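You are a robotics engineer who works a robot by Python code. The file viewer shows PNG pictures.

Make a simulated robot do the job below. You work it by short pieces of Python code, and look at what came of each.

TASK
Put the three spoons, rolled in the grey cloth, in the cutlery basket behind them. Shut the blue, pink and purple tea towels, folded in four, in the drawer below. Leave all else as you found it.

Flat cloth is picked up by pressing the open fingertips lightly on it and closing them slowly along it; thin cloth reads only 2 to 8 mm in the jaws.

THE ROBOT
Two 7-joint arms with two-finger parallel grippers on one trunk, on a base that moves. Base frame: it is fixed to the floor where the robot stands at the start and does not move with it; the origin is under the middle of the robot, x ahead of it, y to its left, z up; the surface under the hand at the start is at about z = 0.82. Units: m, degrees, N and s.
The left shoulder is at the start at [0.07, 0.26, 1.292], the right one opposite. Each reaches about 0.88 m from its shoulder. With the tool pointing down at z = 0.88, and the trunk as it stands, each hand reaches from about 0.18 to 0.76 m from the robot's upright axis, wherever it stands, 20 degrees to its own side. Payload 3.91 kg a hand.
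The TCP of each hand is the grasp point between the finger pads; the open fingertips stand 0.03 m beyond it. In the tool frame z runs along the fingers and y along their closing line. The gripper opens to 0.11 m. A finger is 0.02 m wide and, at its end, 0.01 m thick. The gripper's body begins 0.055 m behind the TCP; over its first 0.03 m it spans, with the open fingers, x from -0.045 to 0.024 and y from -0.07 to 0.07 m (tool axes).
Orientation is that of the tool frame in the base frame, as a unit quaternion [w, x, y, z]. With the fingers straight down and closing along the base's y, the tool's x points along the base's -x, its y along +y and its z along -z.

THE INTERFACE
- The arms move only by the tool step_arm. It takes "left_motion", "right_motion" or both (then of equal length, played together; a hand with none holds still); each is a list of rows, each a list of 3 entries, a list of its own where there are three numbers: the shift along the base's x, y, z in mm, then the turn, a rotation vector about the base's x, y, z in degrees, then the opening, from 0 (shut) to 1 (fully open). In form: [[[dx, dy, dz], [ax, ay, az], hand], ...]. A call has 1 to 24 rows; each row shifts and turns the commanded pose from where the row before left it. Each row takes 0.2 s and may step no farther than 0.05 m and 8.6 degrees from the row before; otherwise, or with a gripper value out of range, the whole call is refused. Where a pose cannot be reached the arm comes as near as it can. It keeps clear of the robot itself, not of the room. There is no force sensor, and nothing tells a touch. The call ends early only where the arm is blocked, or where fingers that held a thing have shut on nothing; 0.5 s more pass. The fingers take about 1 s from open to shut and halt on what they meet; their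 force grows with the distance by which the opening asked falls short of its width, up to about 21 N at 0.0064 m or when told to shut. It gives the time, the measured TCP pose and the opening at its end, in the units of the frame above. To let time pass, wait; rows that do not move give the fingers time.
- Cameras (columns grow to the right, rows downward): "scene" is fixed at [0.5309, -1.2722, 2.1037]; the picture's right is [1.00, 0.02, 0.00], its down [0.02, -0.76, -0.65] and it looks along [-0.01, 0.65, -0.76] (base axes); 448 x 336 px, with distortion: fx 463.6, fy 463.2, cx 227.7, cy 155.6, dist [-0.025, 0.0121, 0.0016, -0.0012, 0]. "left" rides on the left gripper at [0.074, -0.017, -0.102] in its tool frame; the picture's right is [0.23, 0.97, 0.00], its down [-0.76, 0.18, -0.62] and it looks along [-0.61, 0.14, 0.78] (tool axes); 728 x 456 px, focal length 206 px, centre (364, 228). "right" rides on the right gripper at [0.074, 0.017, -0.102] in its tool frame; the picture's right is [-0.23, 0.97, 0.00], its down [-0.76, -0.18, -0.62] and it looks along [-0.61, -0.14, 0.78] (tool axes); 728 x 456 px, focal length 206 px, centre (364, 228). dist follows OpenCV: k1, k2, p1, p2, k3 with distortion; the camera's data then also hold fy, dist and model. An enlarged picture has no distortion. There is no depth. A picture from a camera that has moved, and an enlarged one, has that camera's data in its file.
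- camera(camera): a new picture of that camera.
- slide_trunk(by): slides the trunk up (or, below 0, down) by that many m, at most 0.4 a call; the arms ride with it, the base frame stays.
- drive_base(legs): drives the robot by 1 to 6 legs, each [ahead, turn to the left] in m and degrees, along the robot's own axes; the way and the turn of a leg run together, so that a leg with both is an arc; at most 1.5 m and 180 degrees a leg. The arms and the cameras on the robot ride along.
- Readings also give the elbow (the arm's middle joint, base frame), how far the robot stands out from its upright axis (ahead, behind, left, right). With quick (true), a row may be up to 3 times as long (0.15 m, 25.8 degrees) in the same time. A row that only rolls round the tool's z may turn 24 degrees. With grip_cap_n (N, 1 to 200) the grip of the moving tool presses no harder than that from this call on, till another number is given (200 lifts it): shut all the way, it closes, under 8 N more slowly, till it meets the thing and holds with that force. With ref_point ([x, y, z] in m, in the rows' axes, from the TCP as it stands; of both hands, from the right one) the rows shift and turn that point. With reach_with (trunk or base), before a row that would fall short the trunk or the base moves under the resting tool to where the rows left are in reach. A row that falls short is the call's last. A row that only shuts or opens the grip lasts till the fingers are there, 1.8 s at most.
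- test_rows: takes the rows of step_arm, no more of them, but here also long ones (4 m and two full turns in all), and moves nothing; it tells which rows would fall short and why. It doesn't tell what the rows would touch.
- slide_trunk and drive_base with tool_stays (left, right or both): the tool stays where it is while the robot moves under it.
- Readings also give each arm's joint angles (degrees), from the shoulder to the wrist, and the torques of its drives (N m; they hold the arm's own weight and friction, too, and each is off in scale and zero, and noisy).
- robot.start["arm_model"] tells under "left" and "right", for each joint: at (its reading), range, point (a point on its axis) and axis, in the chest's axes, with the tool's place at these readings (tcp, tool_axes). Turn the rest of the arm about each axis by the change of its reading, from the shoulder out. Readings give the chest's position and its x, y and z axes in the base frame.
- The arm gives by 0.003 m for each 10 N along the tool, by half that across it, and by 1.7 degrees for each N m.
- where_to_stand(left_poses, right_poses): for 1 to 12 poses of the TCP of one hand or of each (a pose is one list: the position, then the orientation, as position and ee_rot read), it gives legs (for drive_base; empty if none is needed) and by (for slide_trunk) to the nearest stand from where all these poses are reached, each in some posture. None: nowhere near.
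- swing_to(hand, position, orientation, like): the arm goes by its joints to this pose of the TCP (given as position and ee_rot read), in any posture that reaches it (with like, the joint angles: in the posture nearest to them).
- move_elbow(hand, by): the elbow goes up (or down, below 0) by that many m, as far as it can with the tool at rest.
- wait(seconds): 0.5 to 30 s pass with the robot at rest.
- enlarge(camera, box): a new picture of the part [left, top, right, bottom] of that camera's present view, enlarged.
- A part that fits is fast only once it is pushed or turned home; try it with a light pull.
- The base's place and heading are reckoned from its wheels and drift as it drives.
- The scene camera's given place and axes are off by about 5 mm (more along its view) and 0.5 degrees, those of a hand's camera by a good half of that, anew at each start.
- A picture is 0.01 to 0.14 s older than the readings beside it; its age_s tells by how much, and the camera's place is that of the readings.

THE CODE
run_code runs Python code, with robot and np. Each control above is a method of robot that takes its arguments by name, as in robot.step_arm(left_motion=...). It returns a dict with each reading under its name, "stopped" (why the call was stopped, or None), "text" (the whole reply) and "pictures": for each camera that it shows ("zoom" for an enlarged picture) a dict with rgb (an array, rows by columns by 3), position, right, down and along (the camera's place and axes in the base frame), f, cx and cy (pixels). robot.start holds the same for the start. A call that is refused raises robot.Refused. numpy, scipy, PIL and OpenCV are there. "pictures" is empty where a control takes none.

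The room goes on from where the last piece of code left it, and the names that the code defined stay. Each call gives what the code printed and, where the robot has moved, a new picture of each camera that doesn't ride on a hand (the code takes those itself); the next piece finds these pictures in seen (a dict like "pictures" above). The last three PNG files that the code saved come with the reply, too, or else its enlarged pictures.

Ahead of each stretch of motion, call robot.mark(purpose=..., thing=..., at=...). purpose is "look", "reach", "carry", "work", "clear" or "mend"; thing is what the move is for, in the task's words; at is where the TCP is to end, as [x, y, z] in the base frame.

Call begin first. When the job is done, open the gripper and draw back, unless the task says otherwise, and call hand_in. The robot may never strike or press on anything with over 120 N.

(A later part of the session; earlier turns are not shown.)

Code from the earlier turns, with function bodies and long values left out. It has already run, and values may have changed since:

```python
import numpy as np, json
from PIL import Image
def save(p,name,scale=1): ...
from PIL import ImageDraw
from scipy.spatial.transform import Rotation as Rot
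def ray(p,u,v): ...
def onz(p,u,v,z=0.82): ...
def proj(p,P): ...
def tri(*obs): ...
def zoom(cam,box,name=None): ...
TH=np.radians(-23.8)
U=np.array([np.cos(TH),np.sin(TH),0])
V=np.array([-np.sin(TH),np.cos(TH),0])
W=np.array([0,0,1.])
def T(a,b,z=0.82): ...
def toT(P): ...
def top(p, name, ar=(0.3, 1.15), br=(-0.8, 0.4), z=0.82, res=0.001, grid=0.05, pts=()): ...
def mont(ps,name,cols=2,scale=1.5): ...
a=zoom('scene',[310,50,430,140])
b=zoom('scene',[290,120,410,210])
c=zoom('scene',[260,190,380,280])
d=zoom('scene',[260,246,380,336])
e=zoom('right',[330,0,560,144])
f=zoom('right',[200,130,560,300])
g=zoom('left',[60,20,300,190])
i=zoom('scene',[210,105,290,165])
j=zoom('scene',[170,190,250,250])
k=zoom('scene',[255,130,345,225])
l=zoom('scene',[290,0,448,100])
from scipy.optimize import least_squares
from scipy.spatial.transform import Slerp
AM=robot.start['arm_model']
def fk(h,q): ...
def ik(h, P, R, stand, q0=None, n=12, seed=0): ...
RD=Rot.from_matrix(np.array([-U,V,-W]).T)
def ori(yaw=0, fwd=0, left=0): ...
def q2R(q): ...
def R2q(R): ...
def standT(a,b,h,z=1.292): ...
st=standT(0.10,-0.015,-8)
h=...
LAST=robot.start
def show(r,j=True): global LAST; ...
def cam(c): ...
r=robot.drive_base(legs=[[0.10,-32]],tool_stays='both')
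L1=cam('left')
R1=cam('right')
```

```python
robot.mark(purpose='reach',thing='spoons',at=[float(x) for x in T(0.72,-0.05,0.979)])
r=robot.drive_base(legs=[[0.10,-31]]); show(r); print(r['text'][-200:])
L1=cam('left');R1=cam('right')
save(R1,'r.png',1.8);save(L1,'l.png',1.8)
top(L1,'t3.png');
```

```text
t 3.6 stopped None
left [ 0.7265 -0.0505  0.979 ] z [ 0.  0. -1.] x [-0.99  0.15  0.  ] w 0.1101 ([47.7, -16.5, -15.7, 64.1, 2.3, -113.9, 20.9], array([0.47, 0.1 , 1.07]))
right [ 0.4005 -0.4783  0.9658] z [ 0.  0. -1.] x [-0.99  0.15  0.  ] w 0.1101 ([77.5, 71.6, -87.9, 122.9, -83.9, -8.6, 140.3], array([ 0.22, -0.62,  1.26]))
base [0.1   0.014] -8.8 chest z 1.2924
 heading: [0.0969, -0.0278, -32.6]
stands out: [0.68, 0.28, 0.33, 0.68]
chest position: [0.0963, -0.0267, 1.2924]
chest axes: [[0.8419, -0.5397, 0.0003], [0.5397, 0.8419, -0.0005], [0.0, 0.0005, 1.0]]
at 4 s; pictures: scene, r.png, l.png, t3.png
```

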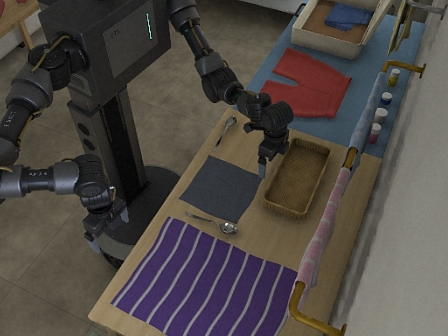

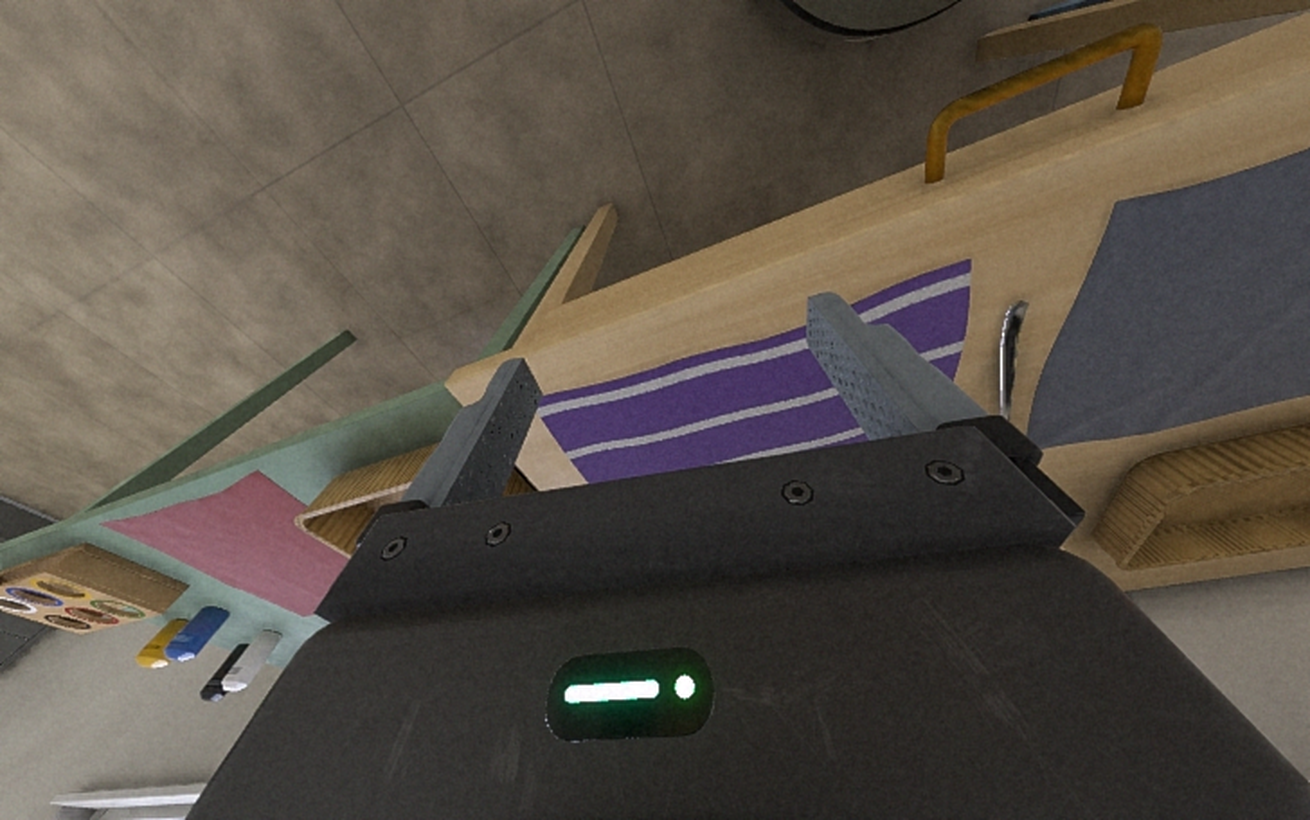

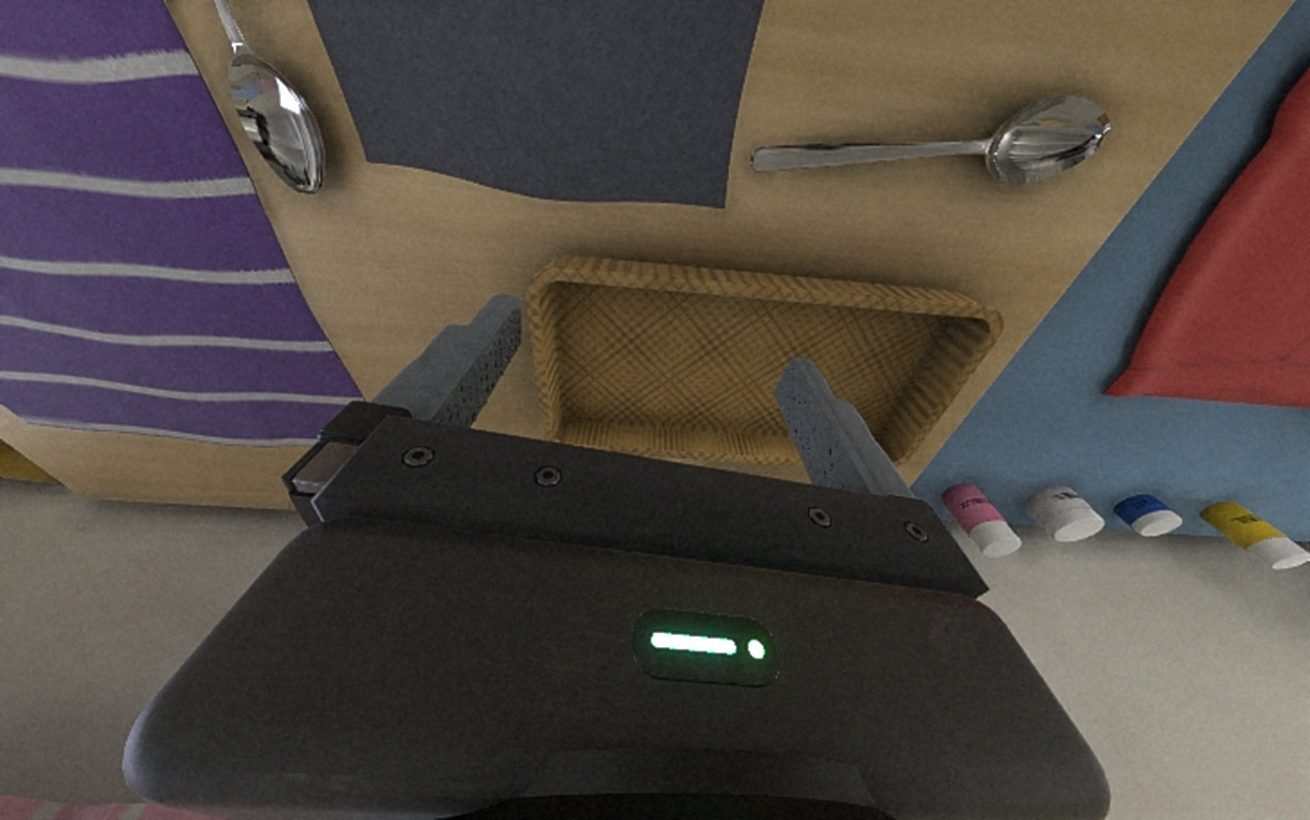

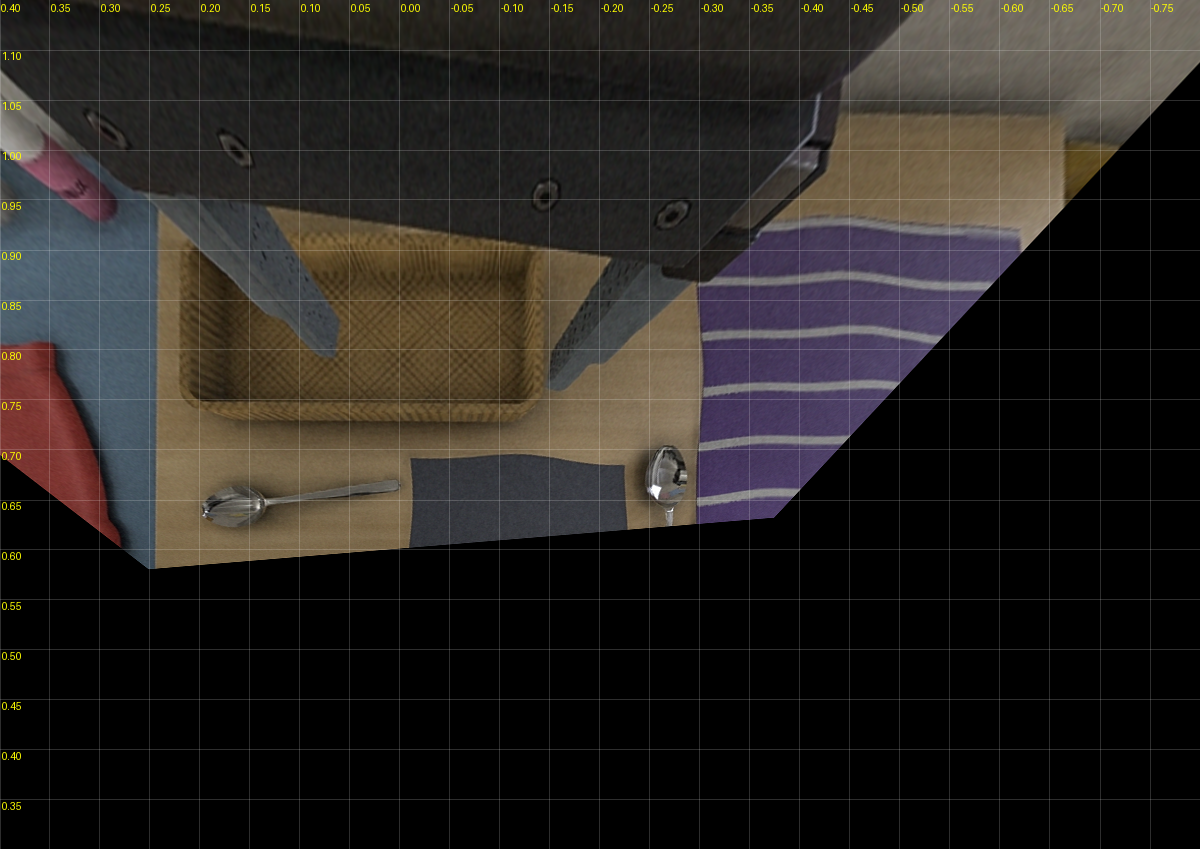

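```python
from scipy.interpolate import PchipInterpolator, CubicHermiteSpline
CMD={}
def sync(hs=('left','right'),g=None):
    for h in hs:
        CMD[h]=[np.array(LAST[h+'_position']),q2R(LAST[h+'_ee_rot']),CMD[h][2] if h in CMD else 0.11]
sync()
def tip(h,meas=False):
    if meas: return toT(np.array(LAST[h+'_position'])+q2R(LAST[h+'_ee_rot']).apply([0,0,0.03]))
    return toT(CMD[h][0]+CMD[h][1].apply([0,0,0.03]))
def plan(h,wps,N,ease=True):
    # wps: (row index, fingertip in table axes or None, Rot or None, opening m or None)
    ts=[0];ps=[tip(h)];Rs=[CMD[h][1]];gs=[CMD[h][2]]
    for t,p,R,g in wps:
        ts.append(t);ps.append(np.array(p,float) if p is not None else ps[-1]);Rs.append(R if R is not None else Rs[-1]);gs.append(g if g is not None else gs[-1])
    ts=np.array(ts,float);ps=np.array(ps)
    def sp(y):
        if not ease: 
            from scipy.interpolate import interp1d
            return interp1d(ts,y,axis=0)
        d=PchipInterpolator(ts,y,axis=0).derivative()(ts); d[0]*=0.5; d[-1]*=0.3
        return CubicHermiteSpline(ts,y,d,axis=0)
    fp=sp(ps); sl=Slerp(ts,Rot.concatenate(Rs))
    rows=[];P,Rp=CMD[h][0],CMD[h][1];g=gs[0]
    for k in range(1,N+1):
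        t=min(k,ts[-1]); R=sl(t); Pn=T(*fp(t))-R.apply([0,0,0.03]); g=float(np.interp(t,ts,gs))
        rows.append([[round(float(x),3) for x in (Pn-P)*1000],[round(float(x),3) for x in np.degrees((R*Rp.inv()).as_rotvec())],round(min(1,max(0,g/0.11)),4)])
        P,Rp=Pn,R
    return rows,[P,Rp,g]
def go(left=None,right=None,test=False,ease=True,quiet=False,**kw):
    W_={h:w for h,w in(('left',left),('right',right)) if w}
    N=int(max(w[-1][0] for w in W_.values())); M={};E={}
    for h,w in W_.items():
        M[h+'_motion'],E[h]=plan(h,w,N,ease)
        ms=max(np.linalg.norm(r[0]) for r in M[h+'_motion']);mr=max(np.linalg.norm(r[1]) for r in M[h+'_motion'])
        if test or ms>50 or mr>8.6: print(h,'rows',N,'max step %.1f mm %.1f deg'%(ms,mr))
    if test:
        if N>24:
            idx=np.array_split(np.arange(N),24); 
            for k in M:
                o=[]
                for ii in idx:
                    R=Rot.identity()
                    for i in ii: R=Rot.from_rotvec(np.radians(M[k][i][1]))*R
                    o.append([np.sum([M[k][i][0] for i in ii],0).tolist(),np.degrees(R.as_rotvec()).tolist(),M[k][ii[-1]][2]])
                M[k]=o
        t=robot.test_rows(**M); print(t['text']); return t
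    for s in range(0,N,24):
        r=robot.step_arm(**{k:v[s:s+24] for k,v in M.items()},**kw)
        extra=[l for l in r['text'].split('\n') if l.split(':')[0] not in robot.start and not l.startswith('at ')]
        if extra: print('EXTRA',extra)
        if r['stopped']: break
    for h in E: CMD[h]=E[h]
    global LAST; LAST=r
    if not quiet: show(r)
    for h in E:
        print(h,'tip',np.round(tip(h,True),4),'err mm',np.round((tip(h,True)-tip(h))*1000,1),'ang %.1f'%np.degrees((q2R(r[h+'_ee_rot'])*CMD[h][1].inv()).magnitude()),'w',r[h+'_grip_width'],'tq',r[h+'_joint torques'])
    return r
def mark(p,thing,at): robot.mark(purpose=p,thing=thing,at=[round(float(x),3) for x in T(at[0],at[1],at[2]+0.03)])
wl=[(12,(0.652,0.10,0.885),ori(-84),0.04)]
wr=[(12,(0.60,-0.262,0.885),ori(0),0.04)]
go(wl,wr,test=True);
```

```text
left rows 12 max step 19.5 mm 6.3 deg
right rows 12 max step 32.3 mm 0.7 deg
left hand would fall short: row 1, 2, 3, 4, 5, 6, 7, 8, 9, 10, 11, 12 (row 1: the arm would meet the robot's body; short by 0.01 m and 6.0 degrees; another posture of the arm reaches the last pose; with reach_with the robot looks for a place from which the rows are in reach)
at 4 s; pictures: scene
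```

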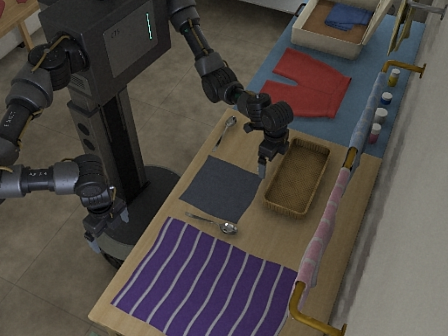

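```python
def stand_now():
    x=LAST['robot x, y, heading'];c=LAST['chest position']; return (c[0],c[1],x[2],c[2])
def fkT(h,q,st=None):
    st=st or stand_now(); Rc=Rot.from_euler('z',st[2],degrees=True).as_matrix(); c=np.array([st[0],st[1],st[3]])
    p,R,pts=fk(h,q); return toT(Rc@(p+R[:,2]*0.03)+c), toT(Rc@R[:,2]), np.array([toT(Rc@x+c) for x in pts])
def ikT(h,p,R,st=None,q0=None,n=4): return ik(h,T(*p)-R.apply([0,0,0.03]),R,st or stand_now(),q0=q0,n=n)
q1=ikT('left',(0.652,0.10,0.92),ori(-84),q0=[78,22,-107,84,-67,-8,70],n=1);print(q1)
q0=np.array(LAST['left_joint angles'])
for s in np.linspace(0,1,9):
    p,z,pts=fkT('left',q0+(q1[0]-q0)*s); print(np.round(p,3),np.round(z,2),'wrist',np.round(pts[5],2),'elb',np.round(pts[3],2))
```

```text
(array([  94.,   20., -114.,   94.,  -67.,    3.,   88.]), np.float64(0.0), 17)
[ 0.727 -0.05   0.949] [ 0. -0. -1.] wrist [ 0.73 -0.05  1.17] elb [0.47 0.1  1.07]
[ 0.807 -0.073  1.024] [ 0.45  0.01 -0.89] wrist [ 0.71 -0.08  1.22] elb [0.5  0.12 1.1 ]
[ 0.843 -0.12   1.098] [ 0.74 -0.11 -0.67] wrist [ 0.68 -0.1   1.24] elb [0.53 0.14 1.12]
[ 0.836 -0.174  1.141] [ 0.82 -0.31 -0.48] wrist [ 0.65 -0.11  1.25] elb [0.55 0.17 1.15]
[ 0.802 -0.211  1.134] [ 0.75 -0.51 -0.43] wrist [ 0.64 -0.1   1.23] elb [0.56 0.19 1.18]
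[ 0.76  -0.207  1.082] [ 0.59 -0.6  -0.55] wrist [ 0.63 -0.08  1.2 ] elb [0.58 0.22 1.21]
[ 0.722 -0.149  1.01 ] [ 0.4  -0.53 -0.75] wrist [ 0.63 -0.03  1.17] elb [0.58 0.24 1.24]
[ 0.688 -0.041  0.947] [ 0.21 -0.31 -0.93] wrist [0.64 0.03 1.15] elb [0.59 0.27 1.27]
[0.647 0.098 0.919] [-0.01 -0.01 -1.  ] wrist [0.65 0.1  1.14] elb [0.58 0.31 1.31]
at 4 s; pictures: none, as the robot has not moved
```

```python
mark('reach','spoons',(0.652,0.10,0.885))
r=robot.move_elbow(hand='left',by=0.15); show(r); print(r['text'][-150:])
go(wl,wr,test=True);
```

```text
t 4.1 stopped None
left [ 0.7264 -0.0512  0.9788] z [ 0.  0. -1.] x [-0.99  0.15  0.  ] w 0.1101 ([47.7, -16.5, -15.7, 64.1, 2.4, -113.9, 20.9], array([0.47, 0.1 , 1.07]))
right [ 0.4002 -0.4787  0.9655] z [ 0.  0. -1.] x [-0.99  0.15  0.  ] w 0.1101 ([77.5, 71.6, -87.9, 122.9, -83.9, -8.6, 140.3], array([ 0.22, -0.62,  1.26]))
base [0.1   0.014] -8.8 chest z 1.2924
s out: [0.68, 0.28, 0.33, 0.68]
chest position: [0.0962, -0.0272, 1.2924]
chest axes: [[0.8418, -0.5398, 0.0], [0.5398, 0.8418, 0.0], [0.0, 0.0, 1.0]]
left rows 12 max step 19.5 mm 6.3 deg
right rows 12 max step 32.3 mm 0.7 deg
left hand would fall short: row 1, 2, 3, 4, 5, 6, 7, 8, 9, 10, 11, 12 (row 1: the arm would meet the robot's body; short by 0.01 m and 6.0 degrees; another posture of the arm reaches the last pose; with reach_with the robot looks for a place from which the rows are in reach)
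at 4 s; pictures: scene
```

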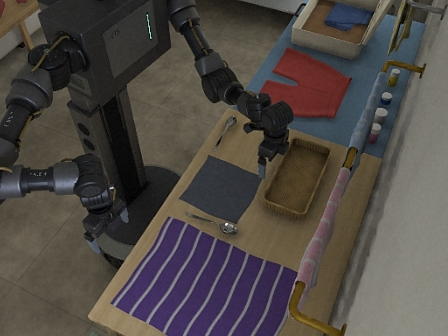

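```python
print(r['text'][:100])
p0=tip('left');R0_=CMD['left'][1]
def tt(**kw):
    M={}
    N=int(max(w[-1][0] for w in kw.values()))
    for h,w in kw.items(): M[h+'_motion'],_=plan(h,w,N)
    return robot.test_rows(**M)['text'].split('\nat ')[0]
for n,w in dict(left=[(3,p0+[0,0.06,0],None,None)],up=[(3,p0+[0,0,0.04],None,None)],down=[(3,p0+[0,0,-0.04],None,None)],back=[(3,p0+[-0.04,0,0],None,None)],
   tilt=[(3,p0+[0.02,0,0],ori(-8.8,12),None)],yaw=[(3,p0,ori(-28),None)],
   full=[(3,p0+[0.0,0.03,0],ori(-10,12),None),(14,(0.652,0.10,0.885),ori(-84),0.04)],
   full2=[(4,p0+[-0.01,0.08,-0.01],ori(-10,0),None),(14,(0.652,0.10,0.885),ori(-84),0.04)]).items():
    print(n,tt(left=w))
```

```text
time: 4.1
left_position: [0.644, -0.34, 0.9788]
left_ee_rot: [0.0, 0.277, 0.961, 0.0]
left_grip_widt
left left hand would fall short: row 2, 3 (row 2: joint 6 at its end (1 is at the shoulder); short by 0.025 m and 1.0 degrees; another posture of the arm reaches the last pose; with reach_with the robot looks for a place from which the rows are in reach)
up left hand would fall short: row 1, 2, 3 (row 1: the arm would meet the robot's body; short by 0.012 m and 0.0 degrees; another posture of the arm reaches the last pose; with reach_with the robot looks for a place from which the rows are in reach)
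down every row is in reach
back left hand would fall short: row 1, 2, 3 (row 1: joint 6 at its end (1 is at the shoulder); short by 0.012 m and 0.0 degrees; another posture of the arm reaches the last pose; with reach_with the robot looks for a place from which the rows are in reach)
tilt every row is in reach
yaw left hand would fall short: row 1, 2, 3 (row 1: the arm would meet the robot's body; short by 0.0 m and 7.0 degrees; another posture of the arm reaches the last pose; with reach_with the robot looks for a place from which the rows are in reach)
full left hand would fall short: row 5, 6, 7, 8, 9, 10, 11, 12, 13, 14 (row 5: the arm would meet the robot's body; short by 0.013 m and 6.0 degrees; another posture of the arm reaches the last pose; with reach_with the robot looks for a place from which the rows are in reach)
full2 left hand would fall short: row 2, 3, 4, 5, 6, 7, 8, 9, 10, 11, 12, 13, 14 (row 2: joint 6 at its end (1 is at the shoulder); short by 0.024 m and 0.0 degrees; another posture of the arm reaches the last pose; with reach_with the robot looks for a place from which the rows are in reach)
at 4 s; pictures: scene
```

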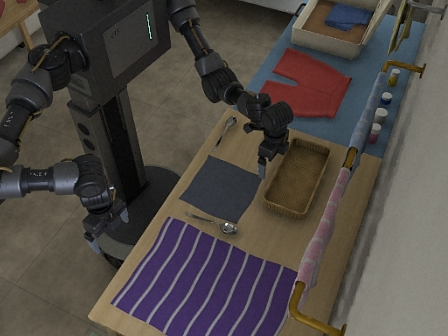

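```python
def family(h,p,R,st=None,q0=None,j3s=range(-140,1,15)):
    st=st or stand_now(); P=T(*p)-R.apply([0,0,0.03])
    Rc=Rot.from_euler('z',st[2],degrees=True).as_matrix(); c=np.array([st[0],st[1],st[3]])
    Pl=Rc.T@(P-c); Rl=Rc.T@R.as_matrix(); rg=np.array(AM[h]['range']); out=[]
    q=np.array(q0 if q0 is not None else ik(h,P,R,st,n=4)[0],float)
    for j3 in j3s:
        def f(x):
            pp,r,_=fk(h,x); return np.r_[(pp-Pl)*100,Rot.from_matrix(r@Rl.T).as_rotvec()*20,(x[2]-j3)*0.1]
        o=least_squares(f,np.clip(q,rg[:,0]+.5,rg[:,1]-.5),bounds=(rg[:,0],rg[:,1]),max_nfev=60)
        if o.cost<1e-3: out.append(o.x); q=o.x
    return out
def swingpath(h,q1):
    q0=np.array(LAST[h+'_joint angles']); return np.array([fkT(h,q0+(q1-q0)*s)[0] for s in np.linspace(0,1,15)])
for q in family('left',(0.652,0.10,0.90),ori(-84),q0=[94,20,-114,94,-67,3,88]):
    P=swingpath('left',q); print(np.round(q),'elbow',np.round(fkT('left',q)[2][3],2),'min',np.round(P.min(0),2),'max',np.round(P.max(0),2))
```

```text
[ 104.   11. -140.   95.  -42.   10.   97.] elbow [0.58 0.26 1.36] min [ 0.65 -0.29  0.9 ] max [0.83 0.1  1.17]
[  97.   17. -125.   93.  -57.    5.   91.] elbow [0.59 0.29 1.32] min [ 0.65 -0.24  0.9 ] max [0.84 0.1  1.15]
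[  89.   21. -110.   91.  -70.   -1.   85.] elbow [0.58 0.31 1.28] min [ 0.65 -0.2   0.9 ] max [0.84 0.1  1.12]
[ 81.  22. -95.  89. -82.  -8.  81.] elbow [0.58 0.32 1.23] min [ 0.65 -0.16  0.9 ] max [0.85 0.1  1.09]
at 4 s; pictures: none, as the robot has not moved
```

```python
for tl in (25,40):
  for lf in (0,-20,20):
    w=[(5,p0+[0.0,0.04,-0.02],ori(-10,tl,lf),0.08),(11,(0.68,0.08,0.91),ori(-60,tl*0.7,lf),0.05),(17,(0.652,0.10,0.885),ori(-84),0.04)]
    print(tl,lf,tt(left=w))
print(tt(right=wr))
for q in family('left',(0.652,0.10,0.90),ori(-84),q0=[30,10,-15,100,0,-105,-20],j3s=range(-5,-100,-10)):
    P=swingpath('left',q); print(np.round(q),'elbow',np.round(fkT('left',q)[2][3],2),'min',np.round(P.min(0),2),'max',np.round(P.max(0),2))
```

```text
25 0 left hand would fall short: row 8, 9, 10, 11, 12, 13, 14, 15, 16, 17 (row 8: the arm would meet the robot's body; short by 0.007 m and 3.0 degrees; another posture of the arm reaches the last pose; with reach_with the robot looks for a place from which the rows are in reach)
25 -20 left hand would fall short: row 15, 16, 17 (row 15: joint 6 at its end (1 is at the shoulder); short by 0.004 m and 6.0 degrees; another posture of the arm reaches the last pose; with reach_with the robot looks for a place from which the rows are in reach)
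25 20 left hand would fall short: row 8, 9, 10, 11, 12, 14, 15, 16, 17 (row 8: the arm would meet the robot's body; short by 0.021 m and 8.0 degrees; another posture of the arm reaches the last pose; with reach_with the robot looks for a place from which the rows are in reach)
40 0 left hand would fall short: row 11, 12, 13, 14, 15, 16, 17 (row 11: the arm would meet the robot's body; short by 0.011 m and 9.0 degrees; another posture of the arm reaches the last pose; with reach_with the robot looks for a place from which the rows are in reach)
40 -20 every row is in reach
40 20 left hand would fall short: row 9, 10, 11, 12, 13, 14, 15, 16, 17 (row 9: the arm would meet the robot's body; short by 0.013 m and 6.0 degrees; another posture of the arm reaches the last pose; with reach_with the robot looks for a place from which the rows are in reach)
every row is in reach
at 4 s; pictures: scene
```

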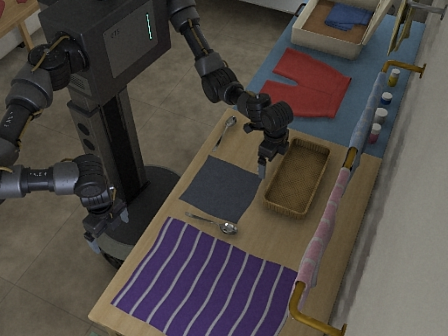

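```python
wl=[(6,p0+[0.0,0.04,-0.02],ori(-10,40,-20),0.08),(12,(0.68,0.08,0.91),ori(-58,28,-20),0.05),(18,(0.652,0.10,0.885),ori(-84),0.04)]
wr=[(16,(0.60,-0.262,0.885),ori(0),0.04)]
t=go(wl,wr,test=True)
if 'every row' in t['text']:
    mark('reach','spoons',(0.652,0.10,0.885))
    r=go(wl,wr)
    L2=cam('left');R2=cam('right'); save(L2,'l.png',1.8);save(R2,'r.png',1.8)
```

```text
left rows 18 max step 21.1 mm 8.2 deg
right rows 18 max step 24.3 mm 0.5 deg
every row is in reach
EXTRA ["left joints allow a turn about the tool's z of: [270.0, -90.0]", "right joints allow a turn about the tool's z of: [30.0, -330.0]"]
t 10.5 stopped None
left [0.6519 0.099  0.9143] z [ 0.  0. -1.] x [-0.1   0.99  0.  ] w 0.0399 ([80.9, 21.8, -97.4, 88.1, -78.9, -8.2, 80.8], array([0.58, 0.32, 1.23]))
right [ 0.6004 -0.2623  0.9145] z [-0. -0. -1.] x [-1. -0.  0.] w 0.0396 ([87.1, 23.5, -108.9, 89.7, -70.2, -2.6, 147.4], array([ 0.46, -0.43,  1.26]))
base [0.1   0.014] -8.8 chest z 1.2907
left tip [0.652  0.099  0.8843] err mm [-0.  -1.  -0.7] ang 0.2 w 0.0399 tq [21.6, -1.81, 6.91, -0.86, -0.14, -0.19, -0.16]
right tip [ 0.6004 -0.2624  0.8845] err mm [ 0.4 -0.4 -0.5] ang 0.3 w 0.0396 tq [22.48, 0.11, 7.63, -0.14, -0.01, 0.08, -0.17]
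at 10 s; pictures: scene, l.png, r.png
```

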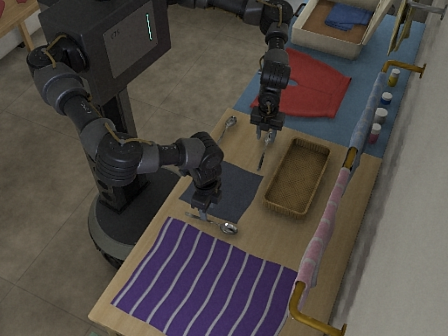

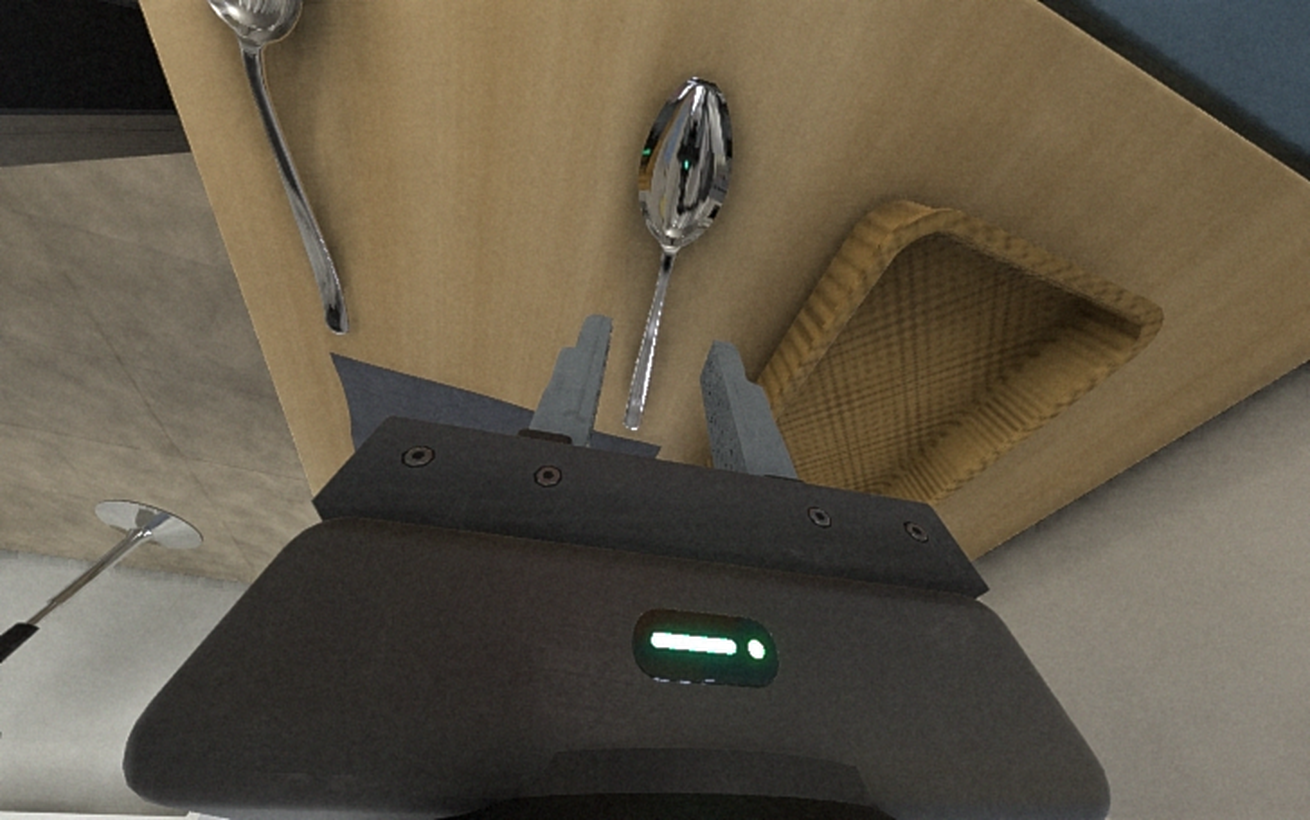

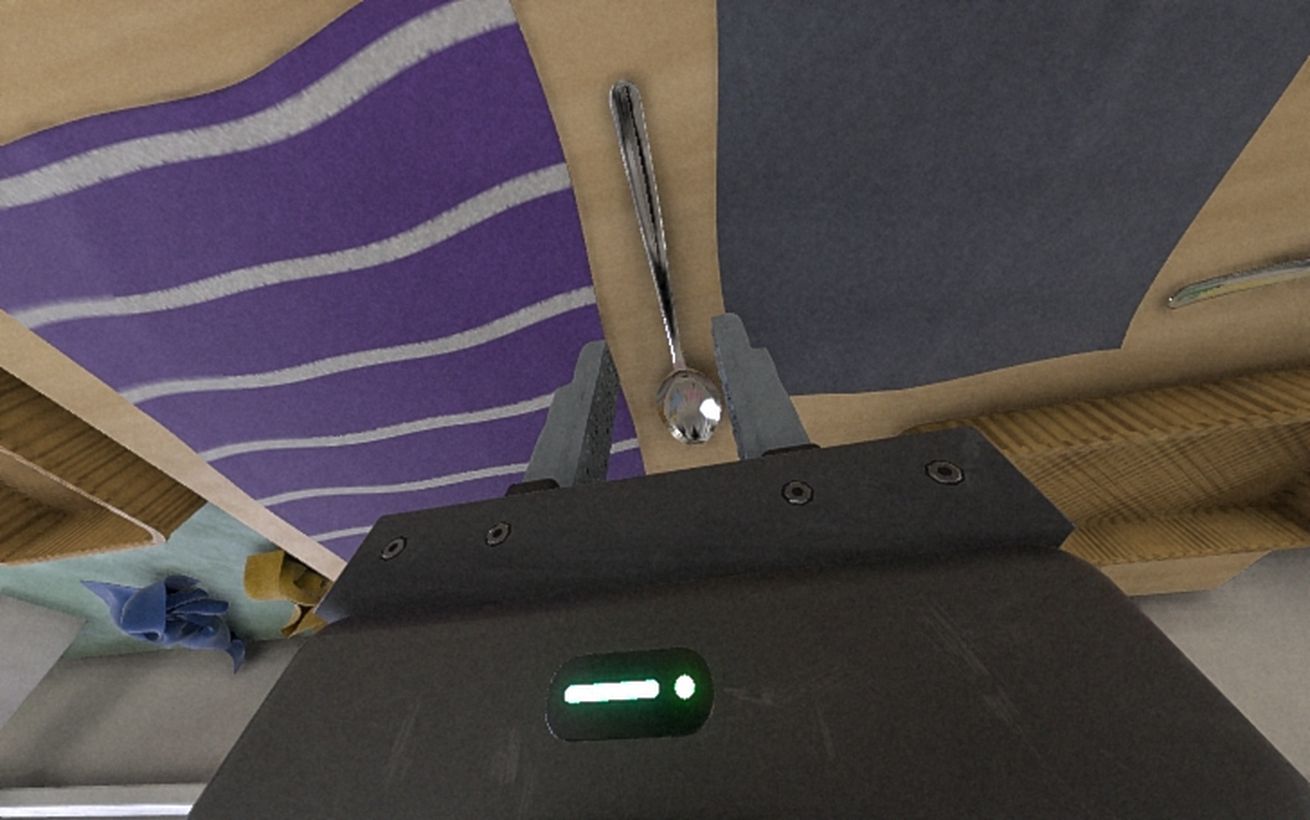

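```python
def trs(*obs,s=1.8):
    X,e=tri(*[(p,(u+.5)/s-.5,(v+.5)/s-.5) for p,u,v in obs]); return np.round(toT(X),4),e
print('s2 end',trs((L1,752,160),(L2,632,429),(R2,1168,302)))
print('s2 neck',trs((L1,988,147),(L2,669,250)))
print('s2 tip',trs((L1,1111,127),(L2,698,77)))
print('cloth FL',trs((L1,725,208),(R2,1121,348),(L2,660,447)))
print('cloth FR',trs((L1,367,161),(R1,1028,448)))
print('s3 end',trs((R1,1021,301),(R2,623,80)))
print('s3 neck',trs((L1,240,50),(R2,680,368)))
print('s3 tip',trs((L1,310,193),(R2,697,443)))
print('purple stripe',trs((L1,254,185),(R2,640,445)))
print('handle',trs((R1,934,181),(R1,934,181.01)) if 0 else '')
top(L2,'t1.png',ar=(0.42,0.76),br=(-0.1,0.28),z=0.835,res=0.0004,grid=0.02)
top(R2,'t2.png',ar=(0.42,0.76),br=(-0.36,0.04),z=0.835,res=0.0004,grid=0.02)
a=zoom('left',[60,0,260,220]);b=zoom('left',[290,20,480,270]);c=zoom('right',[290,20,480,270])
mont([a,b,c],'m1.png',scale=1)
```

```text
s2 end (array([0.6655, 0.0022, 0.8232]), [0.0022, 0.0014, 0.0017])
s2 neck (array([0.6482, 0.1253, 0.8326]), [0.0, 0.0])
s2 tip (array([0.636 , 0.1856, 0.8324]), [0.0014, 0.0014])
cloth FL (array([ 0.6907, -0.0083,  0.8234]), [0.0025, 0.002, 0.0017])
cloth FR (array([ 0.6821, -0.2206,  0.8224]), [0.0028, 0.0028])
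s3 end (array([ 0.5132, -0.2555,  0.8237]), [0.0002, 0.0002])
s3 neck (array([ 0.6412, -0.2583,  0.8337]), [0.0006, 0.0006])
s3 tip (array([ 0.7025, -0.2575,  0.8317]), [0.0009, 0.0009])
purple stripe (array([ 0.7034, -0.2978,  0.8221]), [0.0018, 0.0018])
handle
at 10 s; pictures: t1.png, t2.png, m1.png
```

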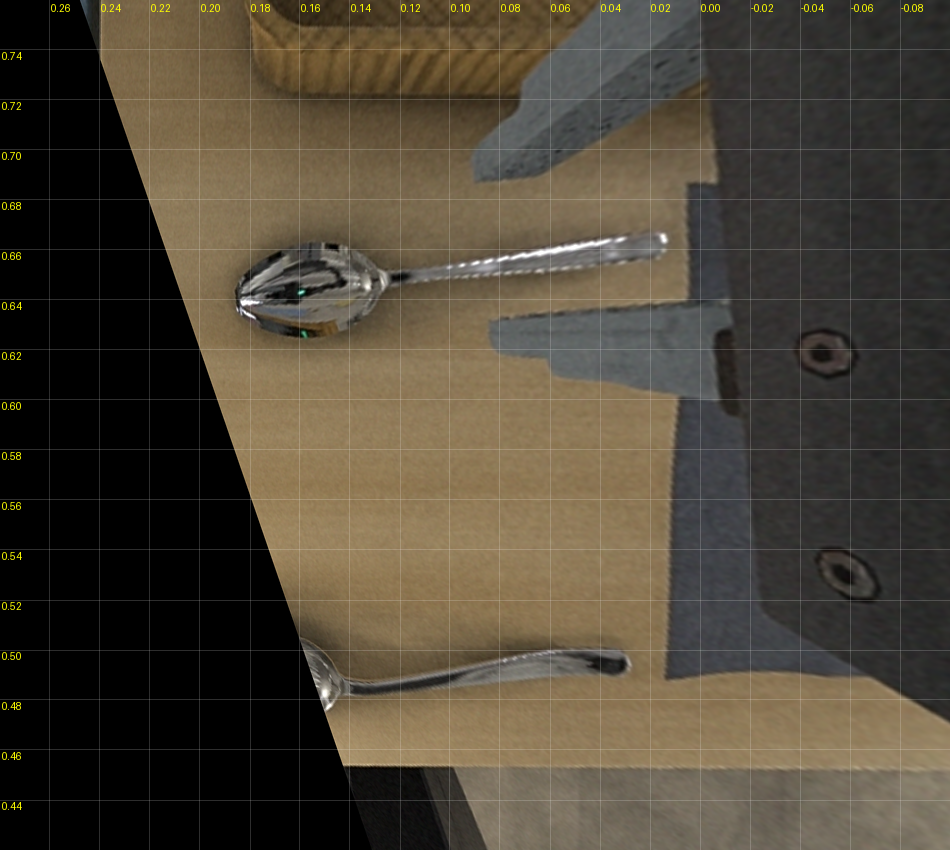

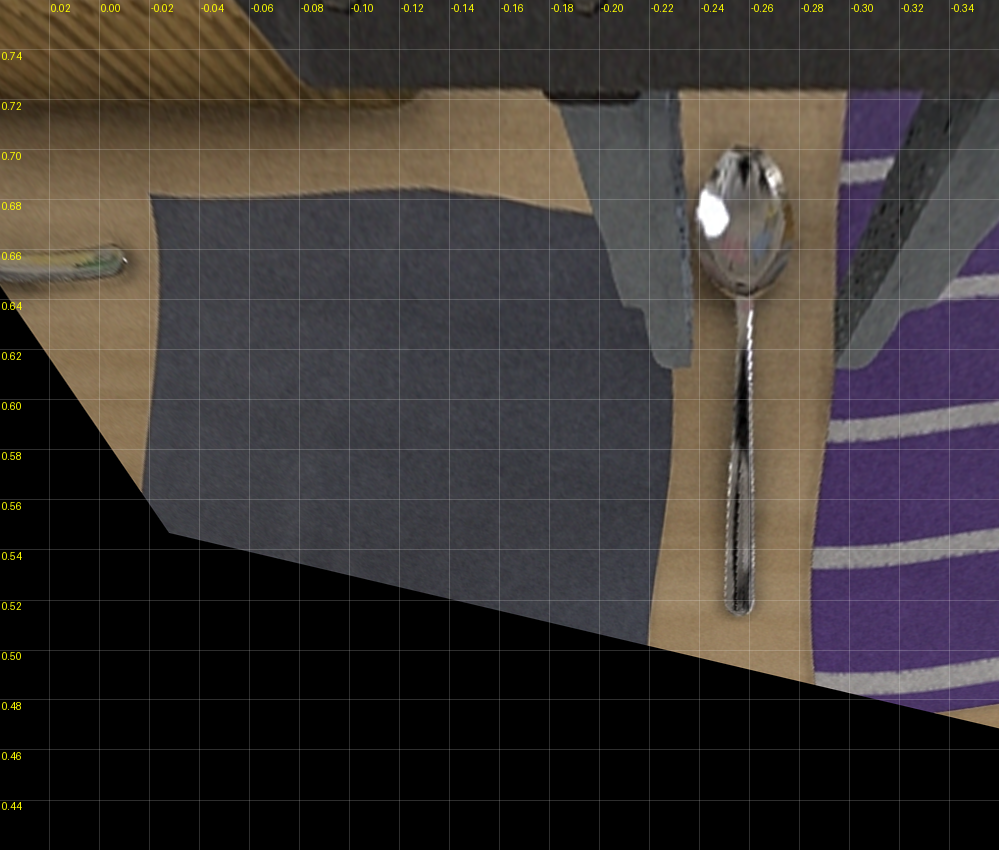

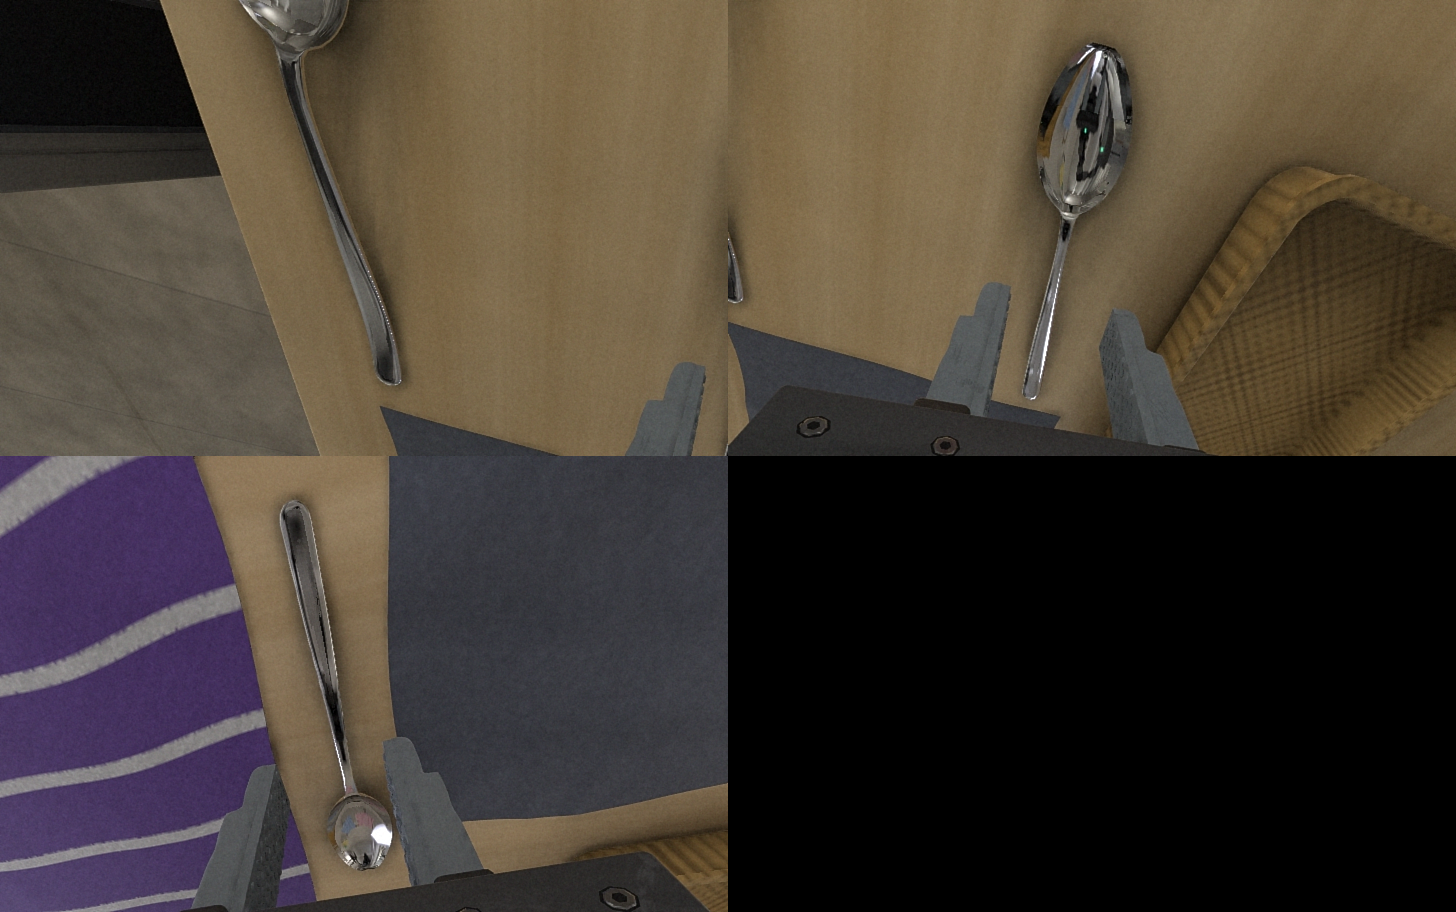

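```python
def fingerview(h,name=None,box=(300,150,430,230)):
    p=zoom(h,box); R=q2R(LAST[h+'_ee_rot']); P=np.array(LAST[h+'_position']); w=LAST[h+'_grip_width']
    I=Image.fromarray(p['rgb']); d=ImageDraw.Draw(I)
    for s in(-1,1):
        c=[proj(p,P+R.apply([x,s*(w/2+y),z])) for x,y,z in[(0.01,0,0.03),(0.01,0.01,0.03),(-0.01,0.01,0.03),(-0.01,0,0.03),(0.01,0,0.03),(0.01,0,-0.02)]]
        d.line([tuple(map(float,x)) for x in c],fill=(255,0,0))
    return np.array(I)
mont([fingerview('left'),fingerview('right')],'m1.png',scale=1)
```

```text
at 10 s; pictures: m1.png
```

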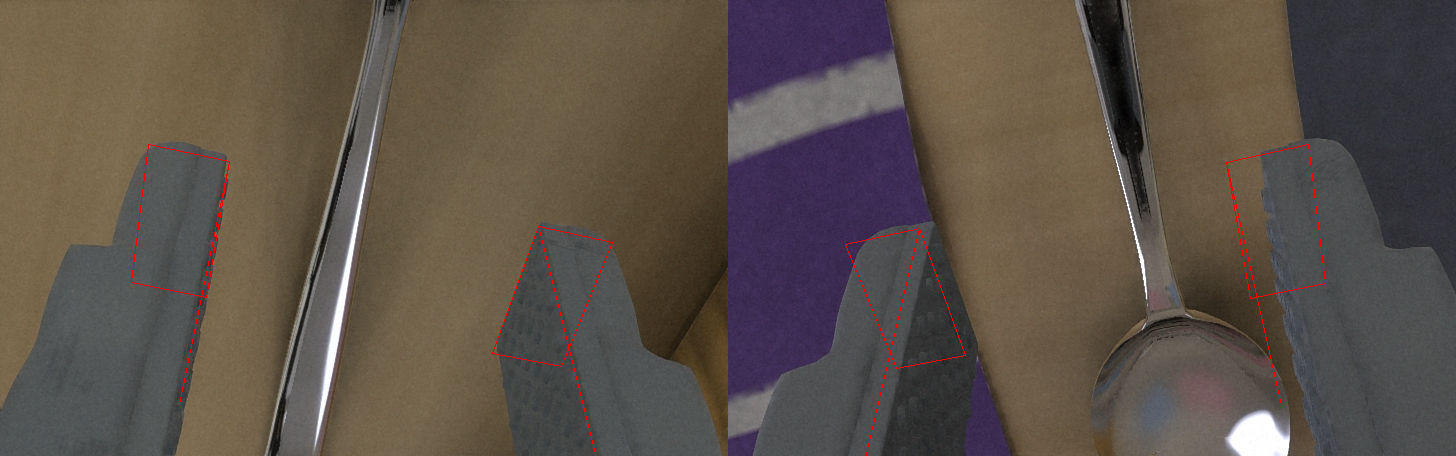

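```python
def fixp(p,c):
    if c=='right':
        R=q2R(LAST['right_ee_rot']); p=dict(p); p['position']=np.array(p['position'])+R.apply([-0.0005,-0.003,0])
    return p
def cam(c): return fixp(robot.camera(camera=c)['pictures'][c],c)
def zoom(c,box,name=None):
    p=fixp(robot.enlarge(camera=c,box=list(box))['pictures']['zoom'],c)
    if name: save(p,name)
    return p
mark('reach','spoons',(0.6505,0.106,0.8265))
r=go([(5,(0.6505,0.106,0.8265),ori(-82),0.028)],[(5,(0.621,-0.261,0.825),ori(-0.7),0.028)],quiet=True)
r=go([(3,None,None,0.0)],[(3,None,None,0.0)],quiet=True)
mont([zoom('left',[260,60,480,270]),zoom('right',[260,60,480,270])],'m1.png',scale=1)
```

```text
EXTRA ["left joints allow a turn about the tool's z of: [270.0, -100.0]", "right joints allow a turn about the tool's z of: [40.0, -330.0]"]
left tip [0.6513 0.105  0.8258] err mm [ 0.8 -1.  -0.7] ang 0.3 w 0.027 tq [21.72, -1.83, 7.02, -0.42, -0.14, 0.0, -0.16]
right tip [ 0.6214 -0.2618  0.8245] err mm [ 0.4 -0.8 -0.5] ang 0.3 w 0.0276 tq [22.53, -0.21, 7.04, -0.26, -0.01, 0.06, -0.17]
EXTRA ["left joints allow a turn about the tool's z of: [270.0, -100.0]", "right joints allow a turn about the tool's z of: [40.0, -330.0]"]
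left tip [0.6504 0.1053 0.8265] err mm [-0.1 -0.7  0. ] ang 0.3 w 0.0054 tq [21.99, -2.62, 6.66, -0.37, -0.12, -0.16, -0.38]
right tip [ 0.6212 -0.2611  0.8251] err mm [ 0.2 -0.1  0.1] ang 0.3 w 0.0057 tq [23.05, 0.3, 7.12, 0.11, -0.02, 0.03, -0.14]
at 13 s; pictures: scene, m1.png
```

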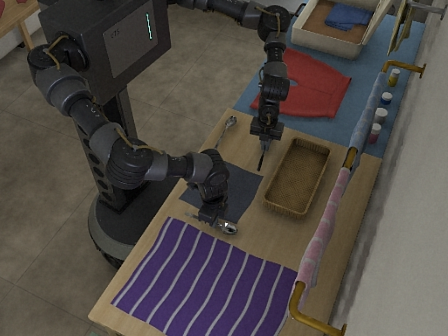

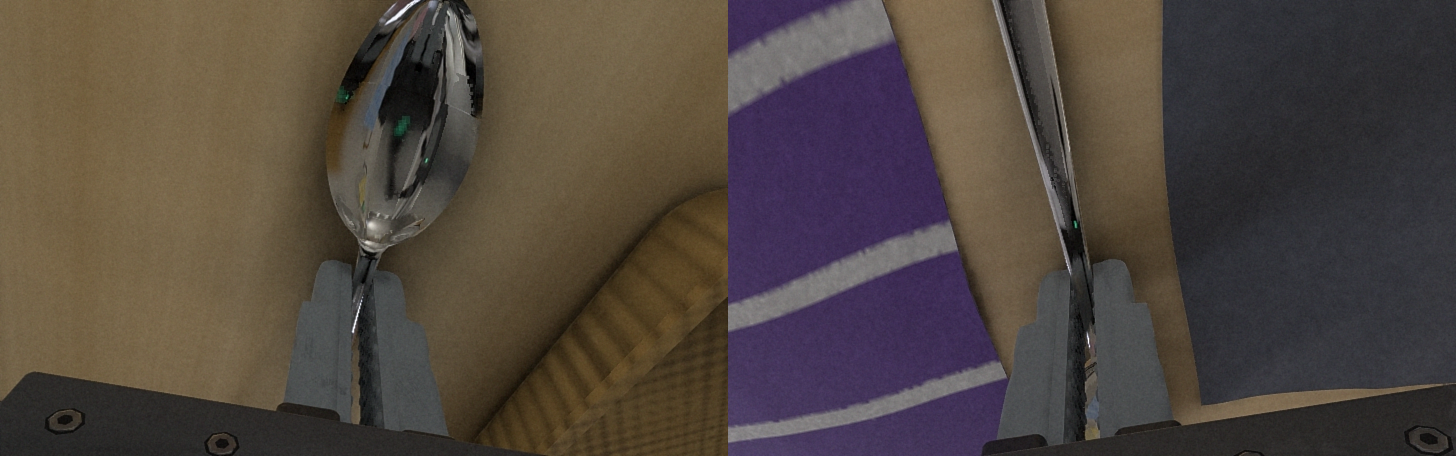

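```python
AX=0.552
wr=[(3,(0.618,-0.255,0.855),ori(10),None),(13,(AX,-0.105,0.85),ori(90),None),(16,(AX,-0.100,0.829),ori(90),None)]
wl=[(3,(0.648,0.106,0.86),None,None),(12,(0.57,0.10,0.885),ori(-90),None)]
t=go(wl,wr,test=True)
if 'every row' in t['text']:
    mark('carry','spoons',(AX,-0.1,0.829))
    r=go(wl,wr,quiet=True)
    L3=cam('left');R3=cam('right'); mont([L3,R3,zoom('scene',[170,130,290,220])],'m1.png',scale=1)
    top(R3,'t2.png',ar=(0.42,0.76),br=(-0.3,0.1),z=0.823,res=0.0005,grid=0.02)
```

```text
left rows 16 max step 13.6 mm 0.9 deg
right rows 16 max step 22.9 mm 8.0 deg
every row is in reach
EXTRA ["left joints allow a turn about the tool's z of: [270.0, -80.0]", "right joints allow a turn about the tool's z of: [100.0, -260.0]"]
left tip [0.57   0.0996 0.8843] err mm [ 0.  -0.4 -0.7] ang 0.1 w 0.0054 tq [20.72, -2.04, 7.09, -1.32, -0.06, -0.22, -0.26]
right tip [ 0.5521 -0.1     0.8284] err mm [ 0.1 -0.  -0.6] ang 0.3 w 0.0057 tq [21.23, -0.91, 6.89, 0.27, 0.02, -0.03, -0.12]
at 17 s; pictures: scene, m1.png, t2.png
```

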